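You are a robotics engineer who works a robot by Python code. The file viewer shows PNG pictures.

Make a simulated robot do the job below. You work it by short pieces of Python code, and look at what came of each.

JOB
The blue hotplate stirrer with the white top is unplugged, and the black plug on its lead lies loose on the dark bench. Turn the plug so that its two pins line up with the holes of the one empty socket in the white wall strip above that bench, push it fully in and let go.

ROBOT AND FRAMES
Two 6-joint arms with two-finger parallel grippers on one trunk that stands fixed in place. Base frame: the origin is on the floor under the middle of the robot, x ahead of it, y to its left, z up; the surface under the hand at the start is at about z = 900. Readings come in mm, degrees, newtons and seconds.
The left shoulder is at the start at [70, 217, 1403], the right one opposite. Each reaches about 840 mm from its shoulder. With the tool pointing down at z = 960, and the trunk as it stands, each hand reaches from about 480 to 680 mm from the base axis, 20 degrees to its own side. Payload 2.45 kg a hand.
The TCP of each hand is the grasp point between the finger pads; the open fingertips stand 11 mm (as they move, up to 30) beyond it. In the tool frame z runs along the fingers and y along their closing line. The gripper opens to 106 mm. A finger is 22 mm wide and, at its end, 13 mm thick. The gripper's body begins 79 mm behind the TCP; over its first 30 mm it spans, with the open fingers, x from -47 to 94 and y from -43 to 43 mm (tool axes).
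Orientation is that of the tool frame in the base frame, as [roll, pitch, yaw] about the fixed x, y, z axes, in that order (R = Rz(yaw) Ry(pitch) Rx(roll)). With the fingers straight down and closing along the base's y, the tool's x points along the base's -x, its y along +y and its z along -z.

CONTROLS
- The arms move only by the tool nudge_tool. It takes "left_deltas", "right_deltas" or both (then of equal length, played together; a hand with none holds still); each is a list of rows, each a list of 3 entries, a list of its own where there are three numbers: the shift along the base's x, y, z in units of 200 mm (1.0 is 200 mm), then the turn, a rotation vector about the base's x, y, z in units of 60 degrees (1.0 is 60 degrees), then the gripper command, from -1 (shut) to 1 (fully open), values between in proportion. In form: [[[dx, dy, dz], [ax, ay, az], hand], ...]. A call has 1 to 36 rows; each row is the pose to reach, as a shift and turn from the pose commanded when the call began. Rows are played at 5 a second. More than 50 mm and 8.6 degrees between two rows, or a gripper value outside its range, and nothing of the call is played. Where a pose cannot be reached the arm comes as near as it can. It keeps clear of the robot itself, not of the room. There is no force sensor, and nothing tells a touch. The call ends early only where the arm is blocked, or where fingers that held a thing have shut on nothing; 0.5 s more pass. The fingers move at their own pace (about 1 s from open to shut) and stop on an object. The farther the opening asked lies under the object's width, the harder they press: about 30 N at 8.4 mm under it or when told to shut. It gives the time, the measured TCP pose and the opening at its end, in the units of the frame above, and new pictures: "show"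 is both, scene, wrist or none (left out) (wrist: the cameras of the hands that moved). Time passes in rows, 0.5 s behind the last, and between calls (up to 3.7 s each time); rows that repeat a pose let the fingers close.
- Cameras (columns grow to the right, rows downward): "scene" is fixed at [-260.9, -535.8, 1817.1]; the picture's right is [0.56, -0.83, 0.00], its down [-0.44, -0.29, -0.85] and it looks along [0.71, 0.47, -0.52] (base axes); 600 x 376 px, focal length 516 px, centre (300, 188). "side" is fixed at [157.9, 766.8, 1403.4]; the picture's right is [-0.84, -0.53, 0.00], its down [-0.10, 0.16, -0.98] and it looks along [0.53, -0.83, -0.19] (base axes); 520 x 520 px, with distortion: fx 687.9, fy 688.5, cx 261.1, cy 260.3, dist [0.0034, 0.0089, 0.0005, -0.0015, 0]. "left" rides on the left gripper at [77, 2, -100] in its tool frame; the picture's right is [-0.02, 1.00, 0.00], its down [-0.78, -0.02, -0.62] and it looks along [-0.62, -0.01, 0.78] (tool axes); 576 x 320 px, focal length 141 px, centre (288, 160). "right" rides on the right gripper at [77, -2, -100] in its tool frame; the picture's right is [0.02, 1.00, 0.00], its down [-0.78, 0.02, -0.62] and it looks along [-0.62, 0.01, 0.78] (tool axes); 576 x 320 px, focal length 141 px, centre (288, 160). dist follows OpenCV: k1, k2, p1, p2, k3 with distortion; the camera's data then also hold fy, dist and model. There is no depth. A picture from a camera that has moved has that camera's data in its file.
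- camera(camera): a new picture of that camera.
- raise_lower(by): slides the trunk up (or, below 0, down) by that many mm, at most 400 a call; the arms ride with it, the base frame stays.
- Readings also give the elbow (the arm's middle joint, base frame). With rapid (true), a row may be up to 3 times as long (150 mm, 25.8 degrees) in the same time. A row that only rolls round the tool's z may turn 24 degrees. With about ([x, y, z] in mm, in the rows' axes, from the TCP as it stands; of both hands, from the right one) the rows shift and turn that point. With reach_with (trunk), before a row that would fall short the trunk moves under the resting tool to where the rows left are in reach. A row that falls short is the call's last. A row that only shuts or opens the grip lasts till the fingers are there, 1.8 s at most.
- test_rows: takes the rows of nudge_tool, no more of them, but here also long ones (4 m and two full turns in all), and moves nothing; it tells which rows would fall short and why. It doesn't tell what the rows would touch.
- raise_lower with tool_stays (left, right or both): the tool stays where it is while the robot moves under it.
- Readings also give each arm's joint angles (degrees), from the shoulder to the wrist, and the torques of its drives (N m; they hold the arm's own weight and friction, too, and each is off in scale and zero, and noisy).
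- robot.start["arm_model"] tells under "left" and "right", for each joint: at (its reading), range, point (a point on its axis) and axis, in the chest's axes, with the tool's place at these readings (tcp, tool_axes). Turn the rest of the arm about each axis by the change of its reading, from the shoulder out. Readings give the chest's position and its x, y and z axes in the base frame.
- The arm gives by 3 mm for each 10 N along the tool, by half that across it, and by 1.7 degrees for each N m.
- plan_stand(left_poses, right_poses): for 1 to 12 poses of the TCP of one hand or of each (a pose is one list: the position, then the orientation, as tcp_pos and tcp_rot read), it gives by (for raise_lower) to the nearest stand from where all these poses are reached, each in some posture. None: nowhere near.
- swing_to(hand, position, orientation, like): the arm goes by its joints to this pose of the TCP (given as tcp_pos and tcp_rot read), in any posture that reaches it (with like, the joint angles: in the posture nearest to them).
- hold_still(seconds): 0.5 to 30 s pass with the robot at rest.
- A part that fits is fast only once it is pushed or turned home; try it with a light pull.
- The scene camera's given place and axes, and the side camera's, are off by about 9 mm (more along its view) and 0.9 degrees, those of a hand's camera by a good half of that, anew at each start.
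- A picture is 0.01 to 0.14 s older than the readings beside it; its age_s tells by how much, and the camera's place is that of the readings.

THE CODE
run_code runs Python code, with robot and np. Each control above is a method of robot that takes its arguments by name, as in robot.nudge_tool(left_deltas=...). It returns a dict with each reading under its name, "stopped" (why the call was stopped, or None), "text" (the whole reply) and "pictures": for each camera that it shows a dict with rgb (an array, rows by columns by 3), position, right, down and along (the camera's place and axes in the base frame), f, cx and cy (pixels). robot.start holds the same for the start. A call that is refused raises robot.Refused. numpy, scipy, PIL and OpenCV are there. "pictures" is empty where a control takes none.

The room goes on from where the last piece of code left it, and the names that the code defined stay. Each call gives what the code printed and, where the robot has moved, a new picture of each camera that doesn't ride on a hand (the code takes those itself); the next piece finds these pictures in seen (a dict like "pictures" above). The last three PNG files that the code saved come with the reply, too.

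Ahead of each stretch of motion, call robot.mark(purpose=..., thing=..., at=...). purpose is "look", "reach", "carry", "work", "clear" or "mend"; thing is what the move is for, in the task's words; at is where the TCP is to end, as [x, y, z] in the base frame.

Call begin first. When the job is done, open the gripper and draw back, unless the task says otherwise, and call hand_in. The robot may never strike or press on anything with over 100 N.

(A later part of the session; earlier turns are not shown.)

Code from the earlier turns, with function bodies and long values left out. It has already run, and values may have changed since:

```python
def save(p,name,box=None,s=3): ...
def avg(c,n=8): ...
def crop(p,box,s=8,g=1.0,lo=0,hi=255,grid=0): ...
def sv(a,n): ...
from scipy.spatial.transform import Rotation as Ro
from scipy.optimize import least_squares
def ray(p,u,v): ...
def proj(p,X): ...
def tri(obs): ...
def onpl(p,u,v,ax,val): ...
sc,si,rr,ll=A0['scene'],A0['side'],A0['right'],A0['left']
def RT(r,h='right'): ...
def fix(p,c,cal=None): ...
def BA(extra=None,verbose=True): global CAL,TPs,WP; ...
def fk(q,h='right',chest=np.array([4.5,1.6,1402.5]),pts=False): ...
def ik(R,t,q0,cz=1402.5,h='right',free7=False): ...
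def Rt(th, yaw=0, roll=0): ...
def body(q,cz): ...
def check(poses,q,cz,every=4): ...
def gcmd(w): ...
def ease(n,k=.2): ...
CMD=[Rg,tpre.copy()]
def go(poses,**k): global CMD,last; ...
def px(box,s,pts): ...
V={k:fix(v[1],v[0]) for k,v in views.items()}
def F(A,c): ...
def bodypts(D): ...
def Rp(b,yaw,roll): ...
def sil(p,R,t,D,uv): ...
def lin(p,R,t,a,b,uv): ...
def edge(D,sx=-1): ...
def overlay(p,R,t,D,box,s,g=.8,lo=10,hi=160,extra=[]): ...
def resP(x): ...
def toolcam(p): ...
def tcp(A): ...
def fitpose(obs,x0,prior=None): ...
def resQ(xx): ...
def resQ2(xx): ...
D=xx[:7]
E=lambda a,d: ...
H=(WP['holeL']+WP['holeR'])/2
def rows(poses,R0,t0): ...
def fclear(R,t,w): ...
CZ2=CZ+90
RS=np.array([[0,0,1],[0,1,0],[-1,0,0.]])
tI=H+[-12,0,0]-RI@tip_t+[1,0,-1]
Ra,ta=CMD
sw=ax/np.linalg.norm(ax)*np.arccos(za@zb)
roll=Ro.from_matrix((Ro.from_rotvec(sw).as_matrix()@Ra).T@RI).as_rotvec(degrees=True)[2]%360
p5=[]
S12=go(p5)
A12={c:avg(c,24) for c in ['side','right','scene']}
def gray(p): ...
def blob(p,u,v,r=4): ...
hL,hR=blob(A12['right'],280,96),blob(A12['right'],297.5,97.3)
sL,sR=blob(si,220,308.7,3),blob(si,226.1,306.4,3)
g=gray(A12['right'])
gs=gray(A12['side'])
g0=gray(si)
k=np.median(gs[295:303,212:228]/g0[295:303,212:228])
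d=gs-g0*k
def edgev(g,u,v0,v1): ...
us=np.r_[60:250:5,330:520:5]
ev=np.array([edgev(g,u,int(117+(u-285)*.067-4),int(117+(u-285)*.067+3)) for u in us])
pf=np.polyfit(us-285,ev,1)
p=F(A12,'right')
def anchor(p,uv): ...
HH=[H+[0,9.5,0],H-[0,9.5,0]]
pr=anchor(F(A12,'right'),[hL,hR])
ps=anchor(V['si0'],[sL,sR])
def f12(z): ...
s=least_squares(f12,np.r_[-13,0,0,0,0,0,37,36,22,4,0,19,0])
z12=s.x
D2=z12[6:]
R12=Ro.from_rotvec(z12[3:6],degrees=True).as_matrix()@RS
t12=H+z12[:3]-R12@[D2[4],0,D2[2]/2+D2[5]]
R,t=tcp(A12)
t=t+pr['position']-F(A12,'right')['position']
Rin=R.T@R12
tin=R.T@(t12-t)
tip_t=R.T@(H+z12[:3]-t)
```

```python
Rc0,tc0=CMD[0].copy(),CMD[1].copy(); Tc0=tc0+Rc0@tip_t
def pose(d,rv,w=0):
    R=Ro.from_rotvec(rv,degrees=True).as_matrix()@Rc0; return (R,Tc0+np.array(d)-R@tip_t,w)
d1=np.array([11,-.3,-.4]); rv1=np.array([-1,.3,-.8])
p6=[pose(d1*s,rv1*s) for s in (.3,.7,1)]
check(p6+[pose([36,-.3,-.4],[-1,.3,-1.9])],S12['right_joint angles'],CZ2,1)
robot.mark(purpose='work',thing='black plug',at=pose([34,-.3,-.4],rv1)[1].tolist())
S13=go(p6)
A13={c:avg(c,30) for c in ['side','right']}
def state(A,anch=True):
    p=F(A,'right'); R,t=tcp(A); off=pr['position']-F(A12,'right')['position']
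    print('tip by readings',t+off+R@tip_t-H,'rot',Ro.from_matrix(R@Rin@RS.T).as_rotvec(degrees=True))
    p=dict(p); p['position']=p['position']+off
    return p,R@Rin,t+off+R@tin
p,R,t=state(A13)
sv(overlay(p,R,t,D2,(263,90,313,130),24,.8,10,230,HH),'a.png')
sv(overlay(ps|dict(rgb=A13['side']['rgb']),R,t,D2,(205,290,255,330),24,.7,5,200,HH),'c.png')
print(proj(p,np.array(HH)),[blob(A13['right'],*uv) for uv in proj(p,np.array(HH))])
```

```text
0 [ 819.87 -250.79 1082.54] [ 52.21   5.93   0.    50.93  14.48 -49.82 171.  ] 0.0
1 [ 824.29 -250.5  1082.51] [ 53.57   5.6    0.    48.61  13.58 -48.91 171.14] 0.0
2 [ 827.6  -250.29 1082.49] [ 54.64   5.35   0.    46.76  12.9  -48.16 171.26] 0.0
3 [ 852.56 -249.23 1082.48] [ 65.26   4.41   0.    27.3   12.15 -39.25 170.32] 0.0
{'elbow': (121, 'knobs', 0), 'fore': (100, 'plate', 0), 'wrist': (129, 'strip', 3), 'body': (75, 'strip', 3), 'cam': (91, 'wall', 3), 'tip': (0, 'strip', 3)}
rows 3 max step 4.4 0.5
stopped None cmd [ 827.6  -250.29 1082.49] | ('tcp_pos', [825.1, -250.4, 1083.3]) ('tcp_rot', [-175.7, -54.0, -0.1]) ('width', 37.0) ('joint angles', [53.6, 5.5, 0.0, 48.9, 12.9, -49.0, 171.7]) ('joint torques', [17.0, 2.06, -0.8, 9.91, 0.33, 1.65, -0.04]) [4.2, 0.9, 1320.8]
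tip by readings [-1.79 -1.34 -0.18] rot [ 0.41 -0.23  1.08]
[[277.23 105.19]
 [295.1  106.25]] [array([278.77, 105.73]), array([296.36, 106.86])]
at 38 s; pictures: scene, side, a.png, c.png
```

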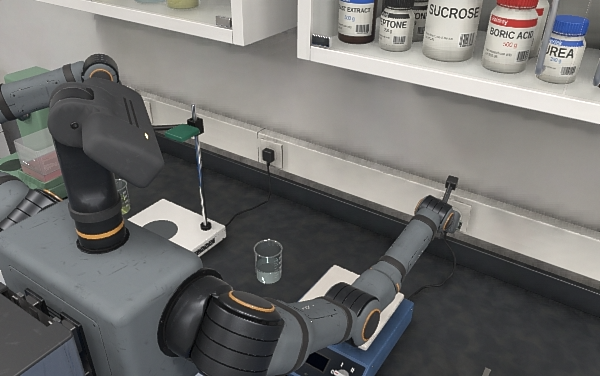

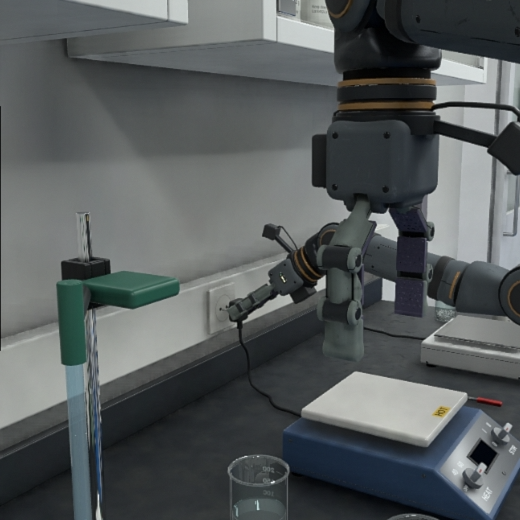

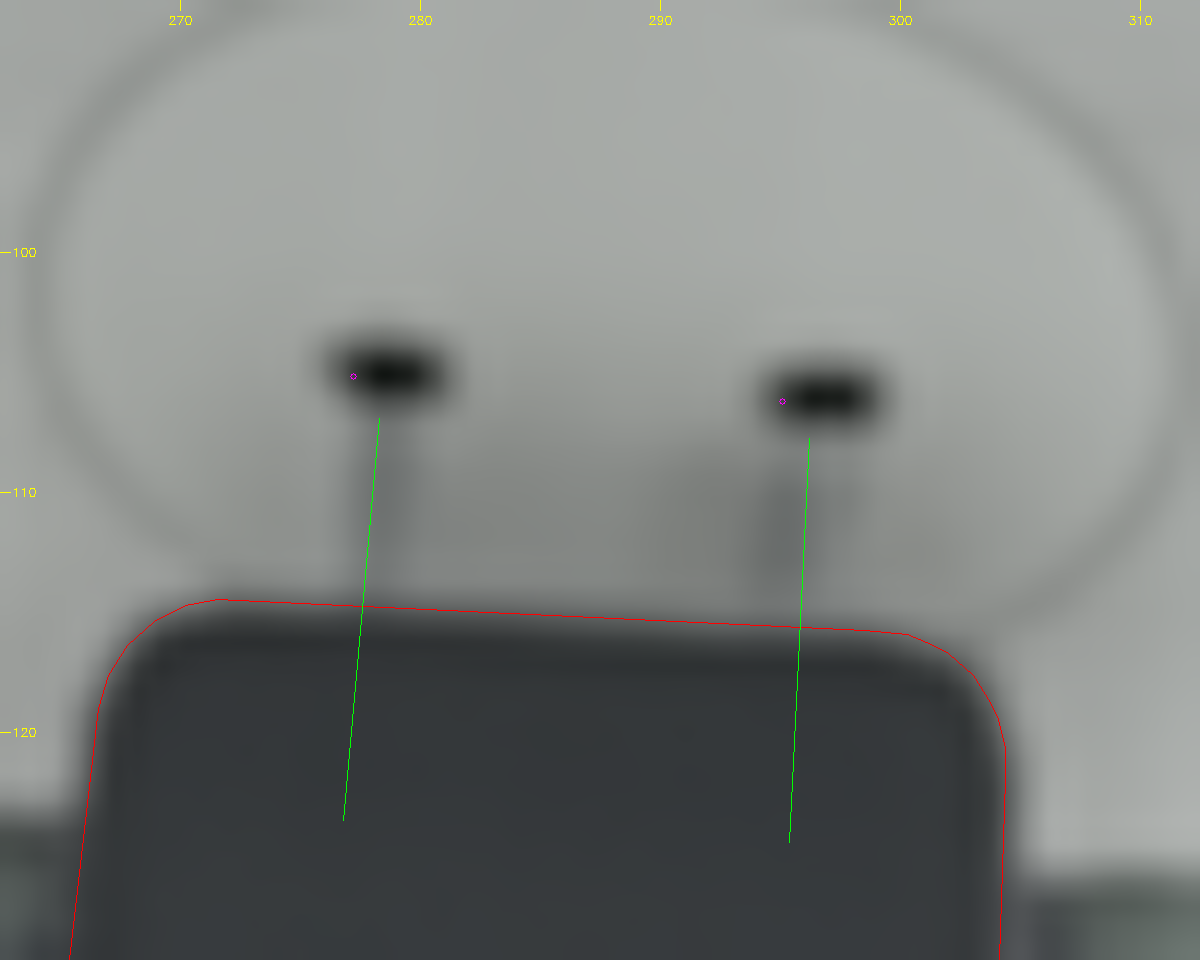

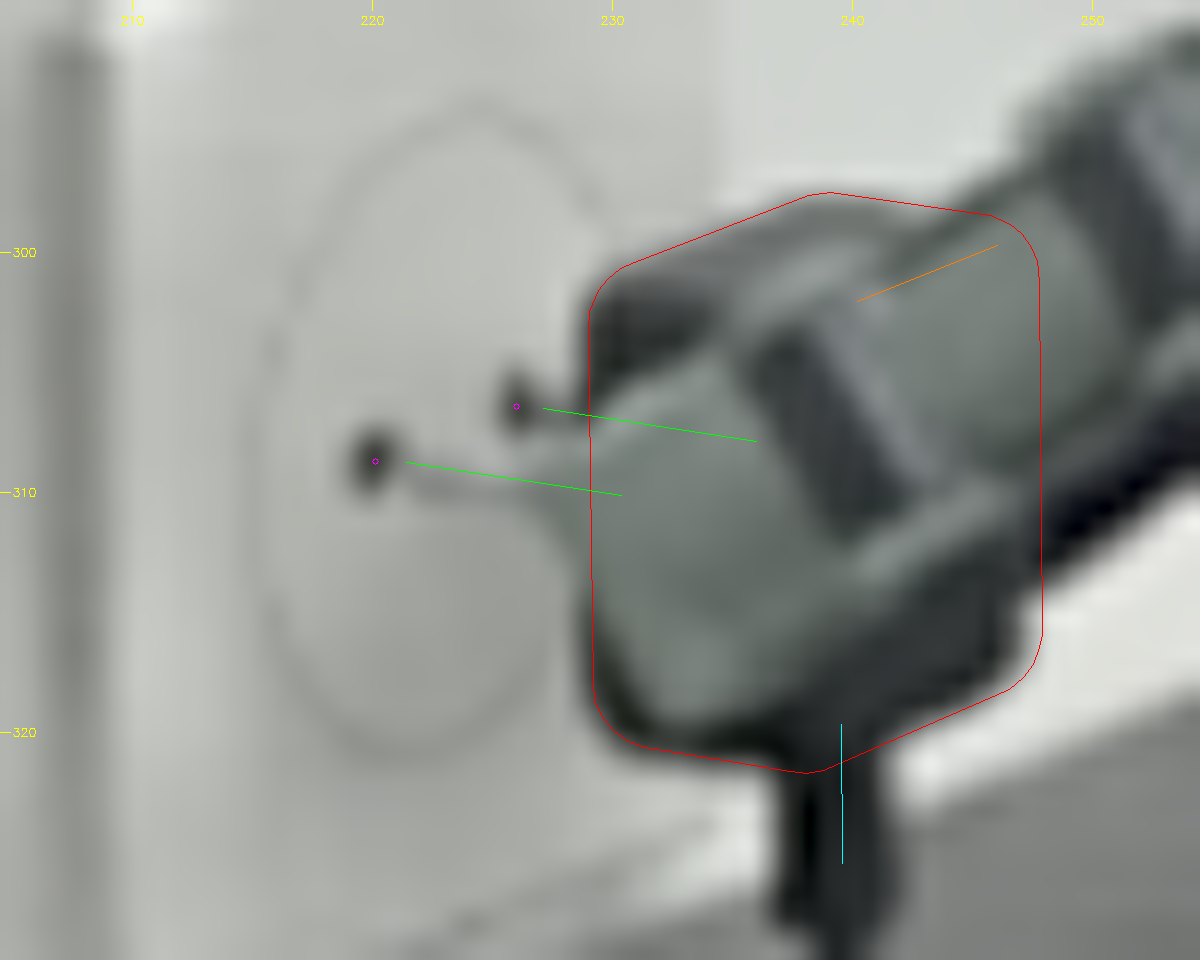

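```python
p7=[pose([13,-.55,-.4],[-1.1,.3,-.8]),pose([16,-.55,-.4],[-1.2,.3,-.9]),pose([19.5,-.55,-.45],[-1.2,.3,-1.0])]
S14=go(p7)
A14={c:avg(c,24) for c in ['side','right']}
p,R,t=state(A14)
sv(overlay(p,R,t,D2,(253,82,323,152),16,.8,10,230,HH),'a.png')
sv(overlay(ps|dict(rgb=A14['side']['rgb']),R,t,D2,(205,290,255,330),24,.7,5,200,HH),'c.png')
```

```text
rows 3 max step 3.5 0.1
stopped None cmd [ 836.09 -250.29 1082.45] | ('tcp_pos', [833.0, -250.7, 1083.2]) ('tcp_rot', [-175.8, -53.8, -0.1]) ('width', 37.0) ('joint angles', [56.1, 5.2, 0.0, 44.6, 12.7, -47.3, 171.2]) ('joint torques', [17.47, 1.56, -1.01, 10.86, 0.47, 1.94, -0.22]) [4.3, 0.8, 1320.8]
tip by readings [ 6.02 -1.24 -0.71] rot [ 0.29 -0.1   1.  ]
at 39 s; pictures: scene, side, a.png, c.png
```

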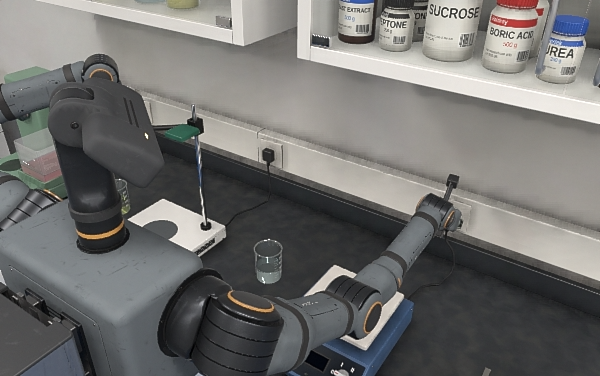

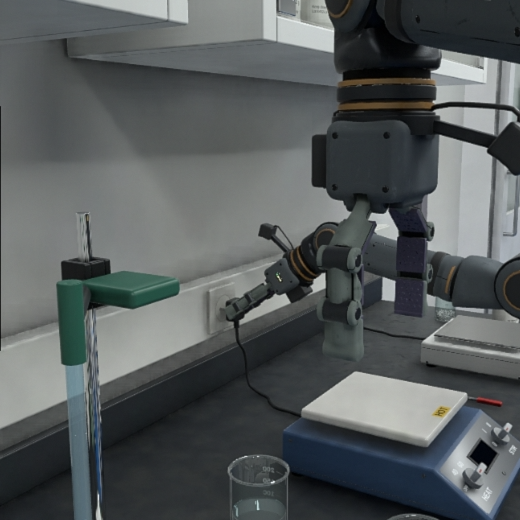

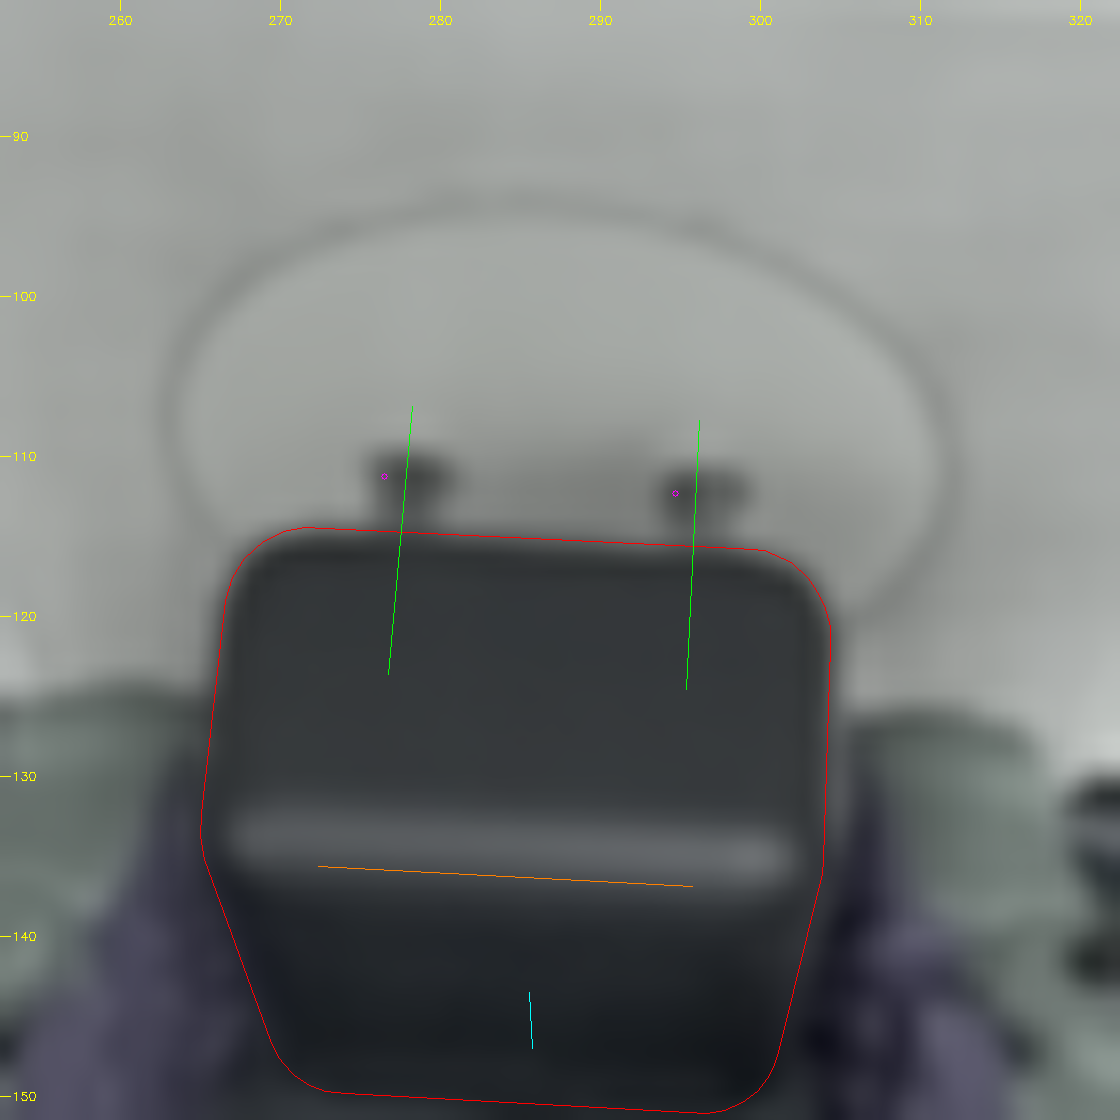

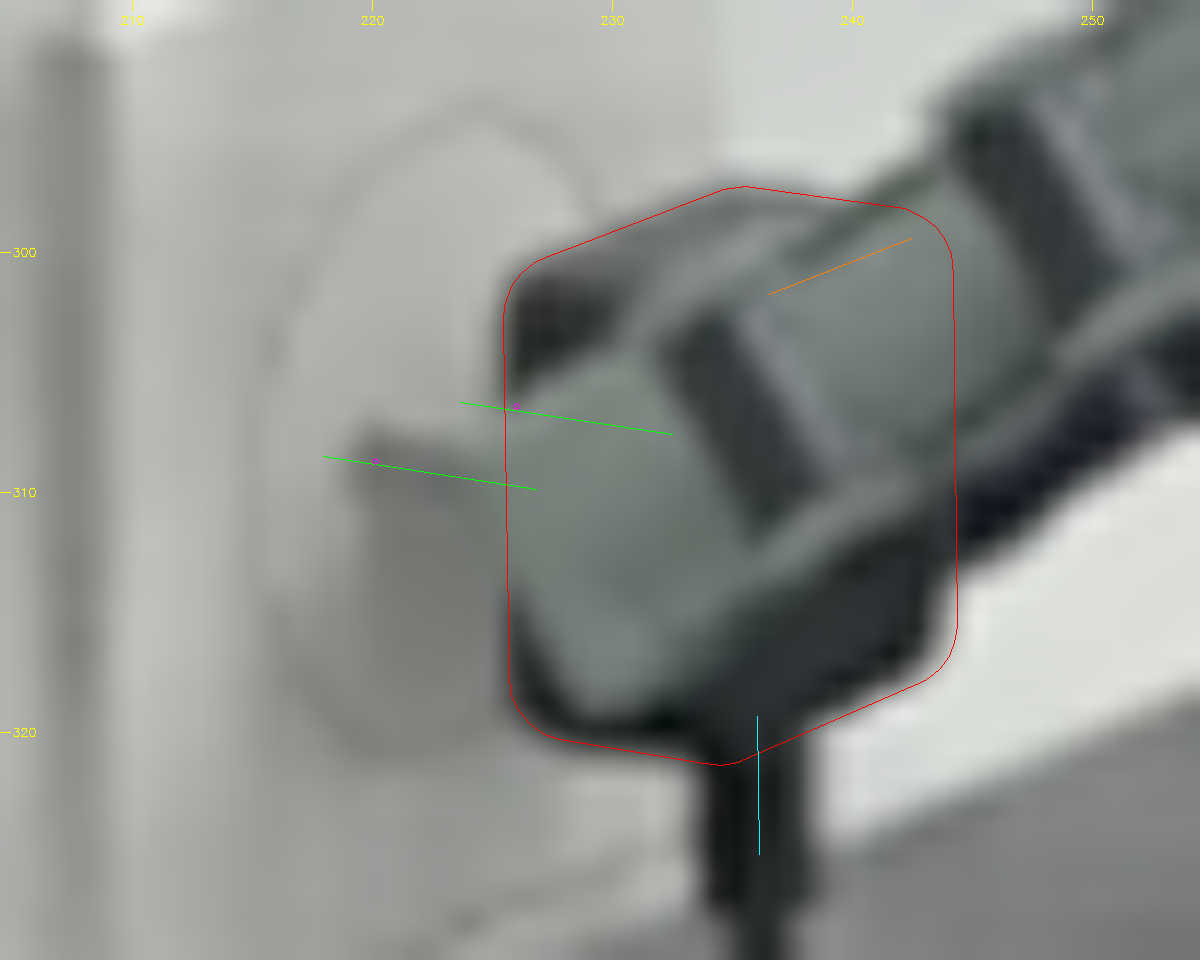

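```python
p8=[pose([x_,-.55,z_],[-1.3,.3,y_]) for x_,z_,y_ in ((22.5,-.3,-1.1),(26,-.2,-1.3),(29.5,-.2,-1.5),(33,-.3,-1.7),(36,-.6,-1.8),(38,-.9,-1.8))]
S15=go(p8)
A15={c:avg(c,24) for c in ['side','right']}
p,R,t=state(A15)
sv(overlay(p,R,t,D2,(253,87,323,157),16,.8,10,230,HH),'a.png')
sv(overlay(ps|dict(rgb=A15['side']['rgb']),R,t,D2,(205,290,255,330),24,.7,5,200,HH),'c.png')
```

```text
rows 6 max step 3.5 0.2
stopped None cmd [ 854.57 -249.5  1082.  ] | ('tcp_pos', [847.5, -249.6, 1083.1]) ('tcp_rot', [-176.4, -53.7, -0.4]) ('width', 36.4) ('joint angles', [64.3, 4.5, 0.0, 29.1, 11.8, -40.4, 170.4]) ('joint torques', [20.15, 0.3, -0.86, 12.81, 0.65, 4.16, -0.11]) [-1.1, 1.1, 1322.1]
tip by readings [19.24 -1.04 -0.64] rot [-0.04  0.1   0.23]
at 40 s; pictures: scene, side, a.png, c.png
```

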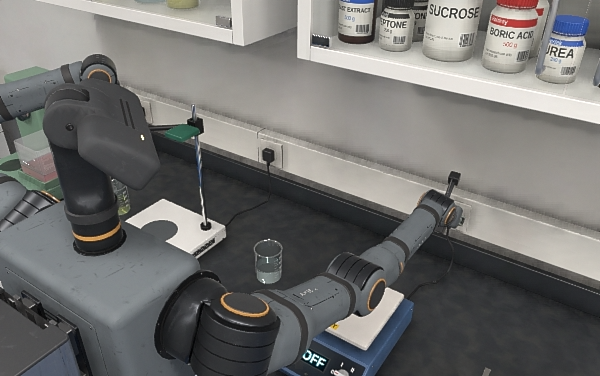

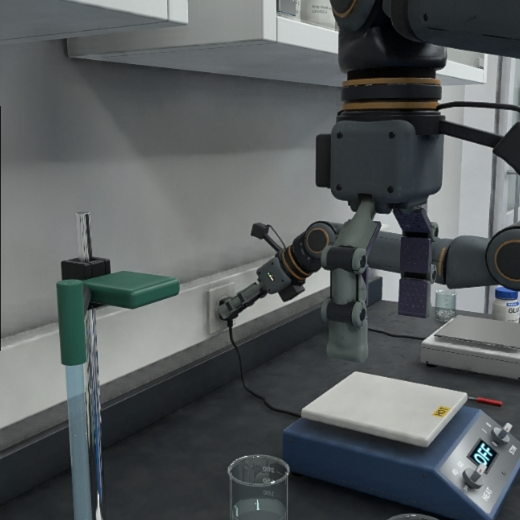

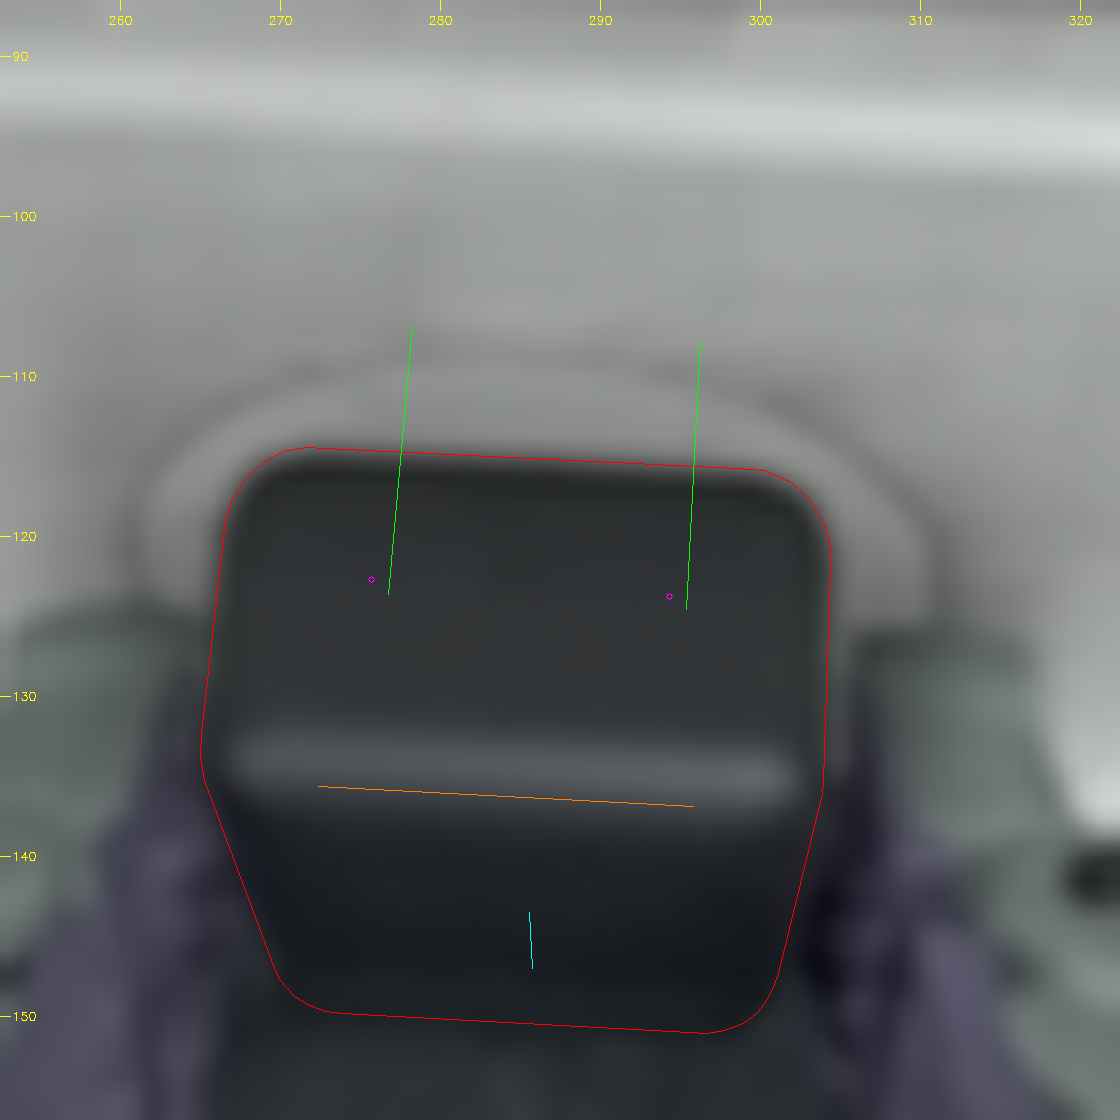

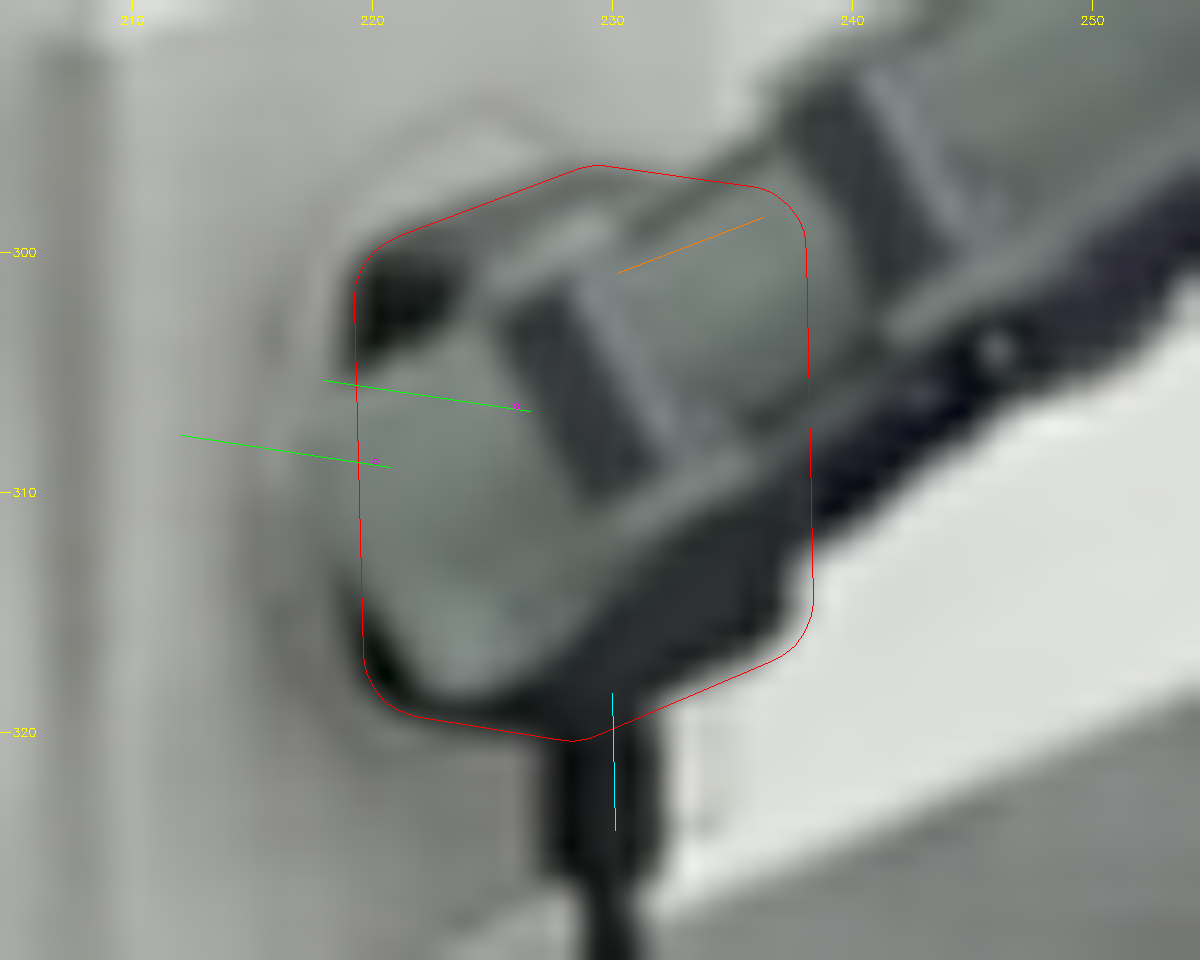

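```python
def platev(A):
    g=gray(A['right'])[84:104,265:305]; o=[]
    for k in range(g.shape[1]):
        a=g[:,k]; w=np.clip(a-(a.max()+np.median(a))/2,0,None); o.append(84+(w*np.arange(len(a))).sum()/w.sum())
    g=gray(A['right'])
    return np.mean(o),np.mean([edgev(g,u,111,120) for u in range(274,298)])
S16=go([pose([39.3,-.55,-.9],[-1.3,.3,-1.8]),pose([40.3,-.55,-1],[-1.3,.3,-1.8])])
A16={c:avg(c,24) for c in ['side','right']}
p,R,t=state(A16); print(platev(A15),platev(A16))
```

```text
rows 2 max step 1.3 0
stopped None cmd [ 856.87 -249.5  1081.9 ] | ('tcp_pos', [847.7, -249.5, 1083.1]) ('tcp_rot', [-176.4, -53.6, -0.5]) ('width', 36.4) ('joint angles', [65.6, 4.4, 0.0, 26.6, 11.7, -39.4, 170.3]) ('joint torques', [22.61, 0.48, -1.04, 14.19, 0.63, 5.36, 0.03]) [-3.3, 1.3, 1322.0]
tip by readings [19.49 -1.74 -0.14] rot [-0.18  0.34  0.05]
(np.float64(93.1763981445927), np.float64(115.1217462314125)) (np.float64(93.30361191727461), np.float64(115.15880465849757))
at 41 s; pictures: scene, side
```

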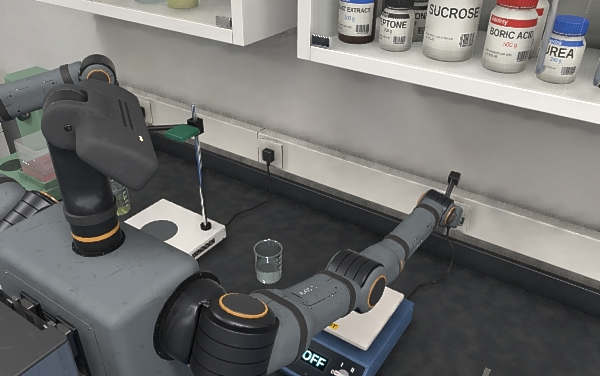

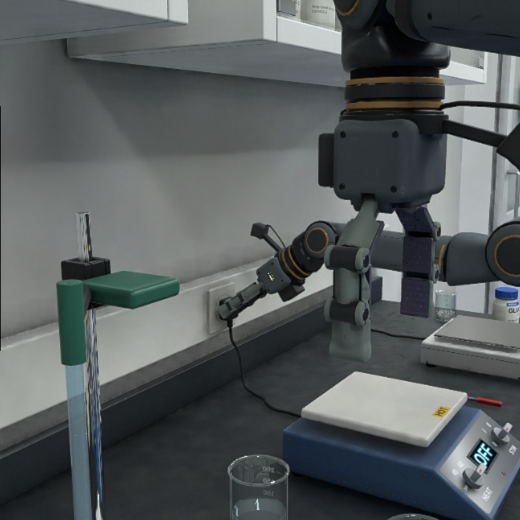

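```python
robot.mark(purpose='work',thing='black plug',at=pose([31,-.55,-.3],[-1.3,.3,-1.8])[1].tolist())
S17=go([pose([x_,-.55,z_],[-1.3,.3,-1.8]) for x_,z_ in((37,-.7),(33.5,-.3),(31,-.2))])
A17={c:avg(c,24) for c in ['side','right']}
p,R,t=state(A17); print(platev(A17))
```

```text
rows 3 max step 3.5 0
stopped None cmd [ 847.57 -249.5  1082.7 ] | ('tcp_pos', [847.6, -249.5, 1082.9]) ('tcp_rot', [-176.5, -53.8, -0.5]) ('width', 36.4) ('joint angles', [61.3, 4.5, 0.0, 35.3, 11.0, -43.0, 171.6]) ('joint torques', [18.36, 0.89, -0.81, 11.45, 0.85, 2.14, -0.12]) [5.8, 0.2, 1322.8]
tip by readings [19.81 -1.51  0.98] rot [-0.19 -0.13 -0.03]
(np.float64(93.13484552288972), np.float64(115.15921987533851))
at 42 s; pictures: scene, side
```

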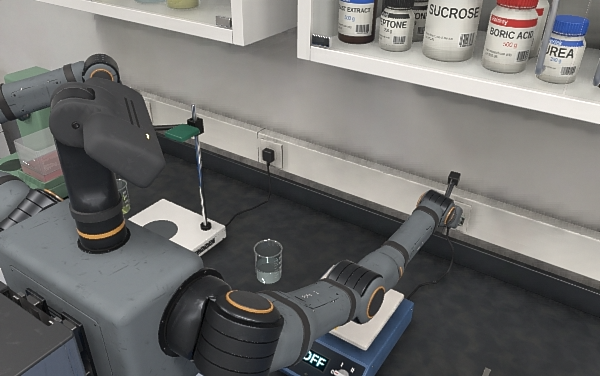

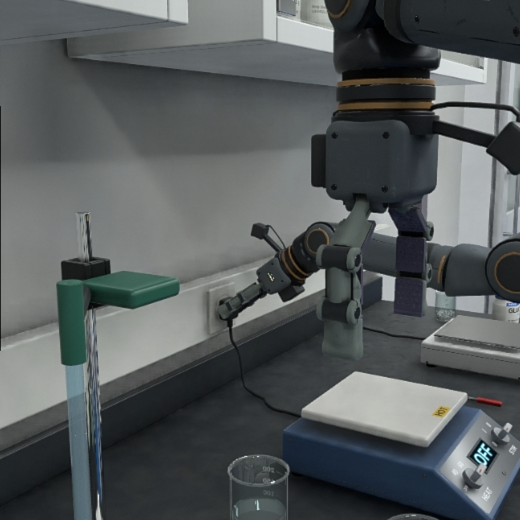

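```python
Ra,ta=CMD; tb=ta+[-80,0,45]
p9=[(Ra,ta,62)]+[(Ra@E('z',-8*s),ta+(tb-ta)*s,62+30*s) for s in ease(7,.3)]
check(p9,S17['right_joint angles'],CZ2,2)
tr=robot.test_rows(right_deltas=rows(p9,*CMD))['text']; print(tr)
if 'every row' in tr:
    robot.mark(purpose='clear',thing='black plug',at=tb.tolist())
    S18=go(p9)
    A18={c:avg(c,16) for c in ['side','right','scene']}
    th=H-RS@[D2[4],0,D2[2]/2]
    sv(overlay(ps|dict(rgb=A18['side']['rgb']),RS,th,D2,(200,282,255,337),18,.7,5,200),'a.png')
    sv(crop(A18['scene'],(425,188,485,248),16,.7,0,255,10),'b.png')
    sv(np.hstack([crop(si,(150,330,520,520),2.2,.8),crop(A18['side'],(150,330,520,520),2.2,.8)]),'c.png')
```

```text
0 [ 847.57 -249.5  1082.7 ] [ 62.35   4.5    0.    32.77  11.58 -41.76 170.99] 0.0
2 [ 832.03 -249.5  1091.43] [ 56.26   4.83   0.    45.46  10.83 -48.26 171.34] 0.0
4 [ 799.41 -249.5  1109.78] [ 48.34   5.59   0.    62.97  10.43 -57.69 170.47] 0.0
6 [ 771.45 -249.5  1125.51] [ 43.55   6.37   0.    74.34  10.56 -64.15 169.25] 0.0
7 [ 767.57 -249.5  1127.7 ] [ 42.98   6.49   0.    75.77  10.61 -64.98 169.07] 0.0
{'elbow': (86, 'knobs', 7), 'fore': (90, 'plate', 6), 'wrist': (134, 'strip', 0), 'body': (79, 'strip', 0), 'cam': (94, 'strip', 0), 'tip': (0, 'strip', 0)}
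rows 8 max step 18.7 1.6
every row is in reach
rows 8 max step 18.7 1.6
stopped None cmd [ 767.57 -249.5  1127.7 ] | ('tcp_pos', [764.5, -249.0, 1130.1]) ('tcp_rot', [172.9, -53.8, 12.5]) ('width', 90.9) ('joint angles', [42.3, 6.6, 0.0, 77.3, 10.5, -65.6, 169.6]) ('joint torques', [14.41, 3.31, -0.72, 9.18, 0.3, 1.46, -0.1]) [3.4, 1.7, 1323.8]
at 45 s; pictures: scene, side, a.png, b.png, c.png
```

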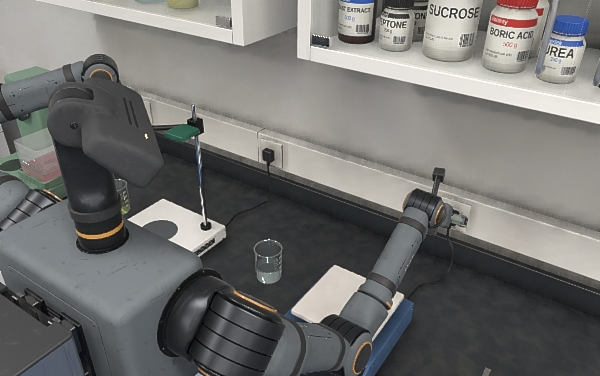

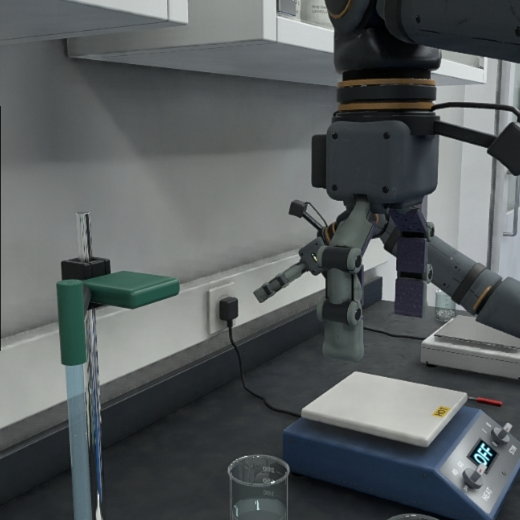

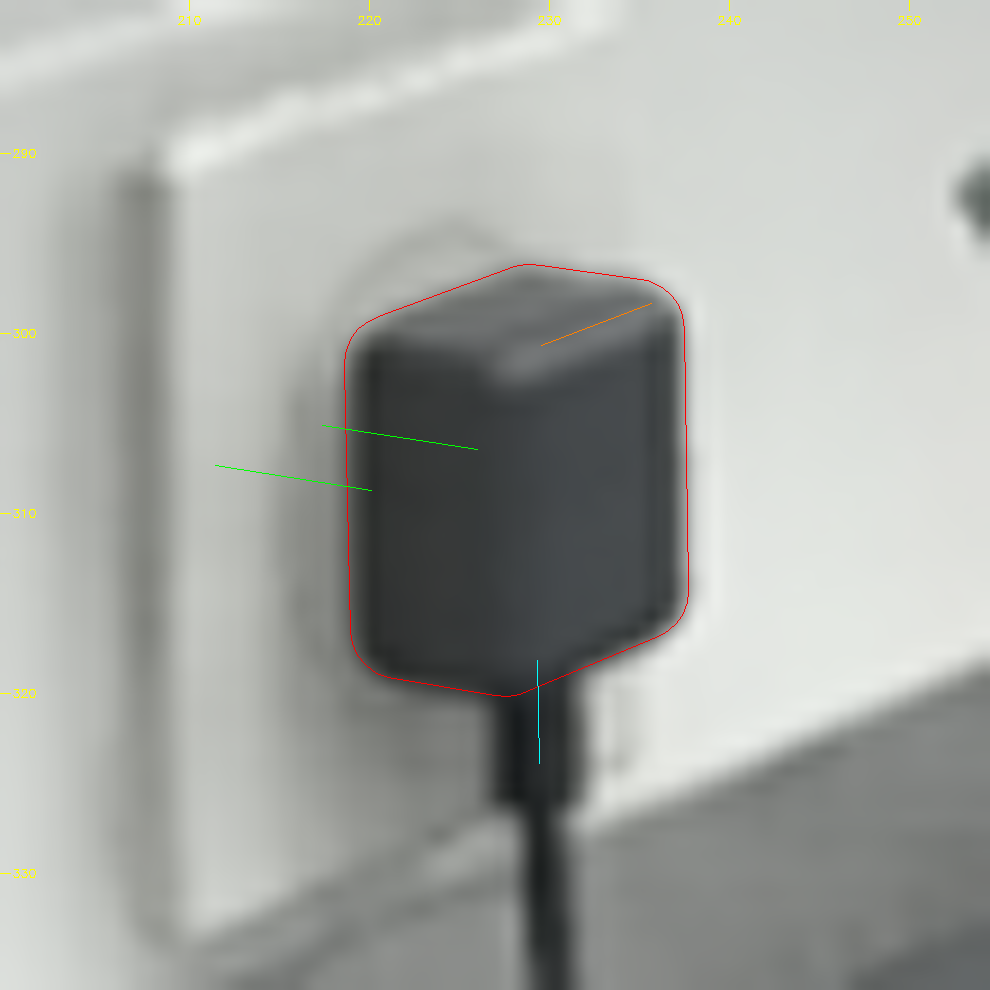

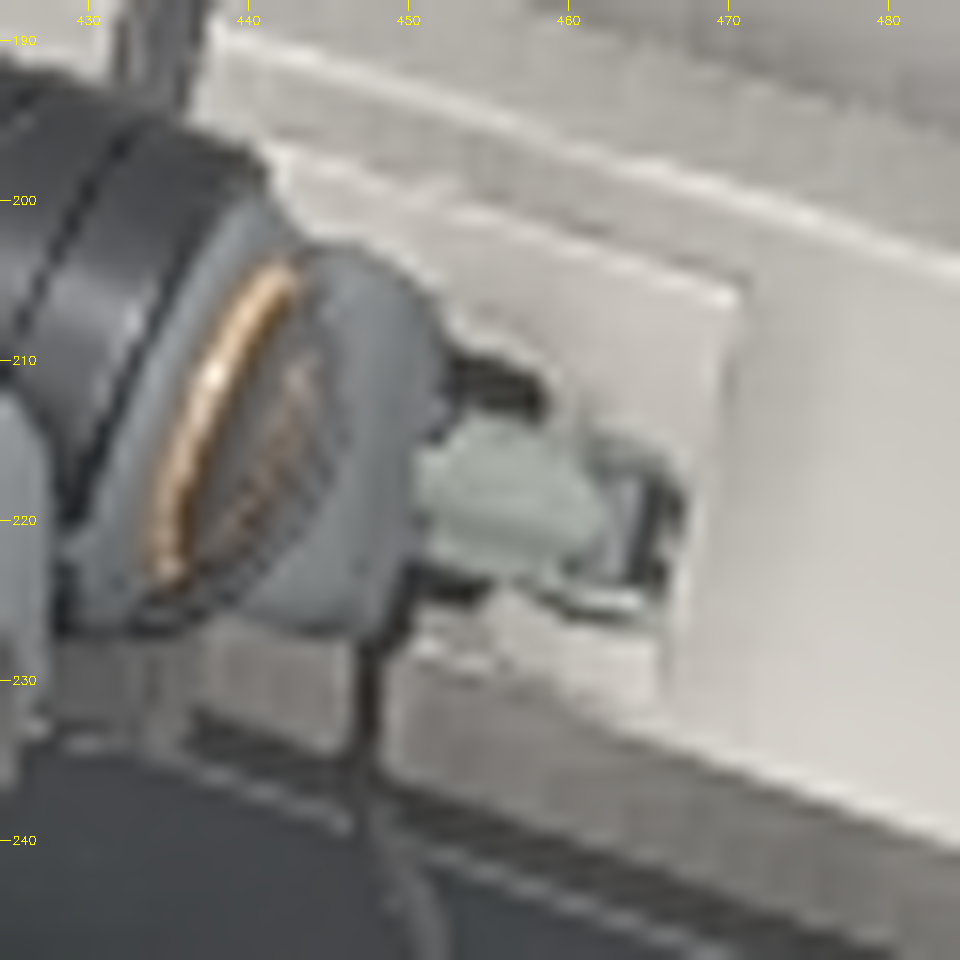

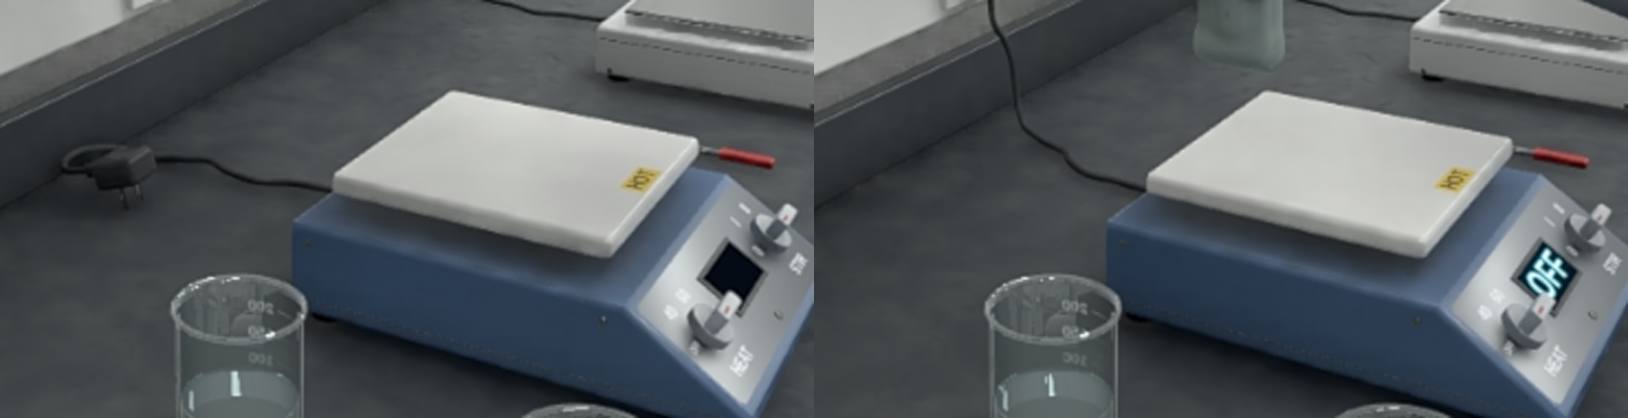

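Request:
hand_in()

```text
Handed in.
```

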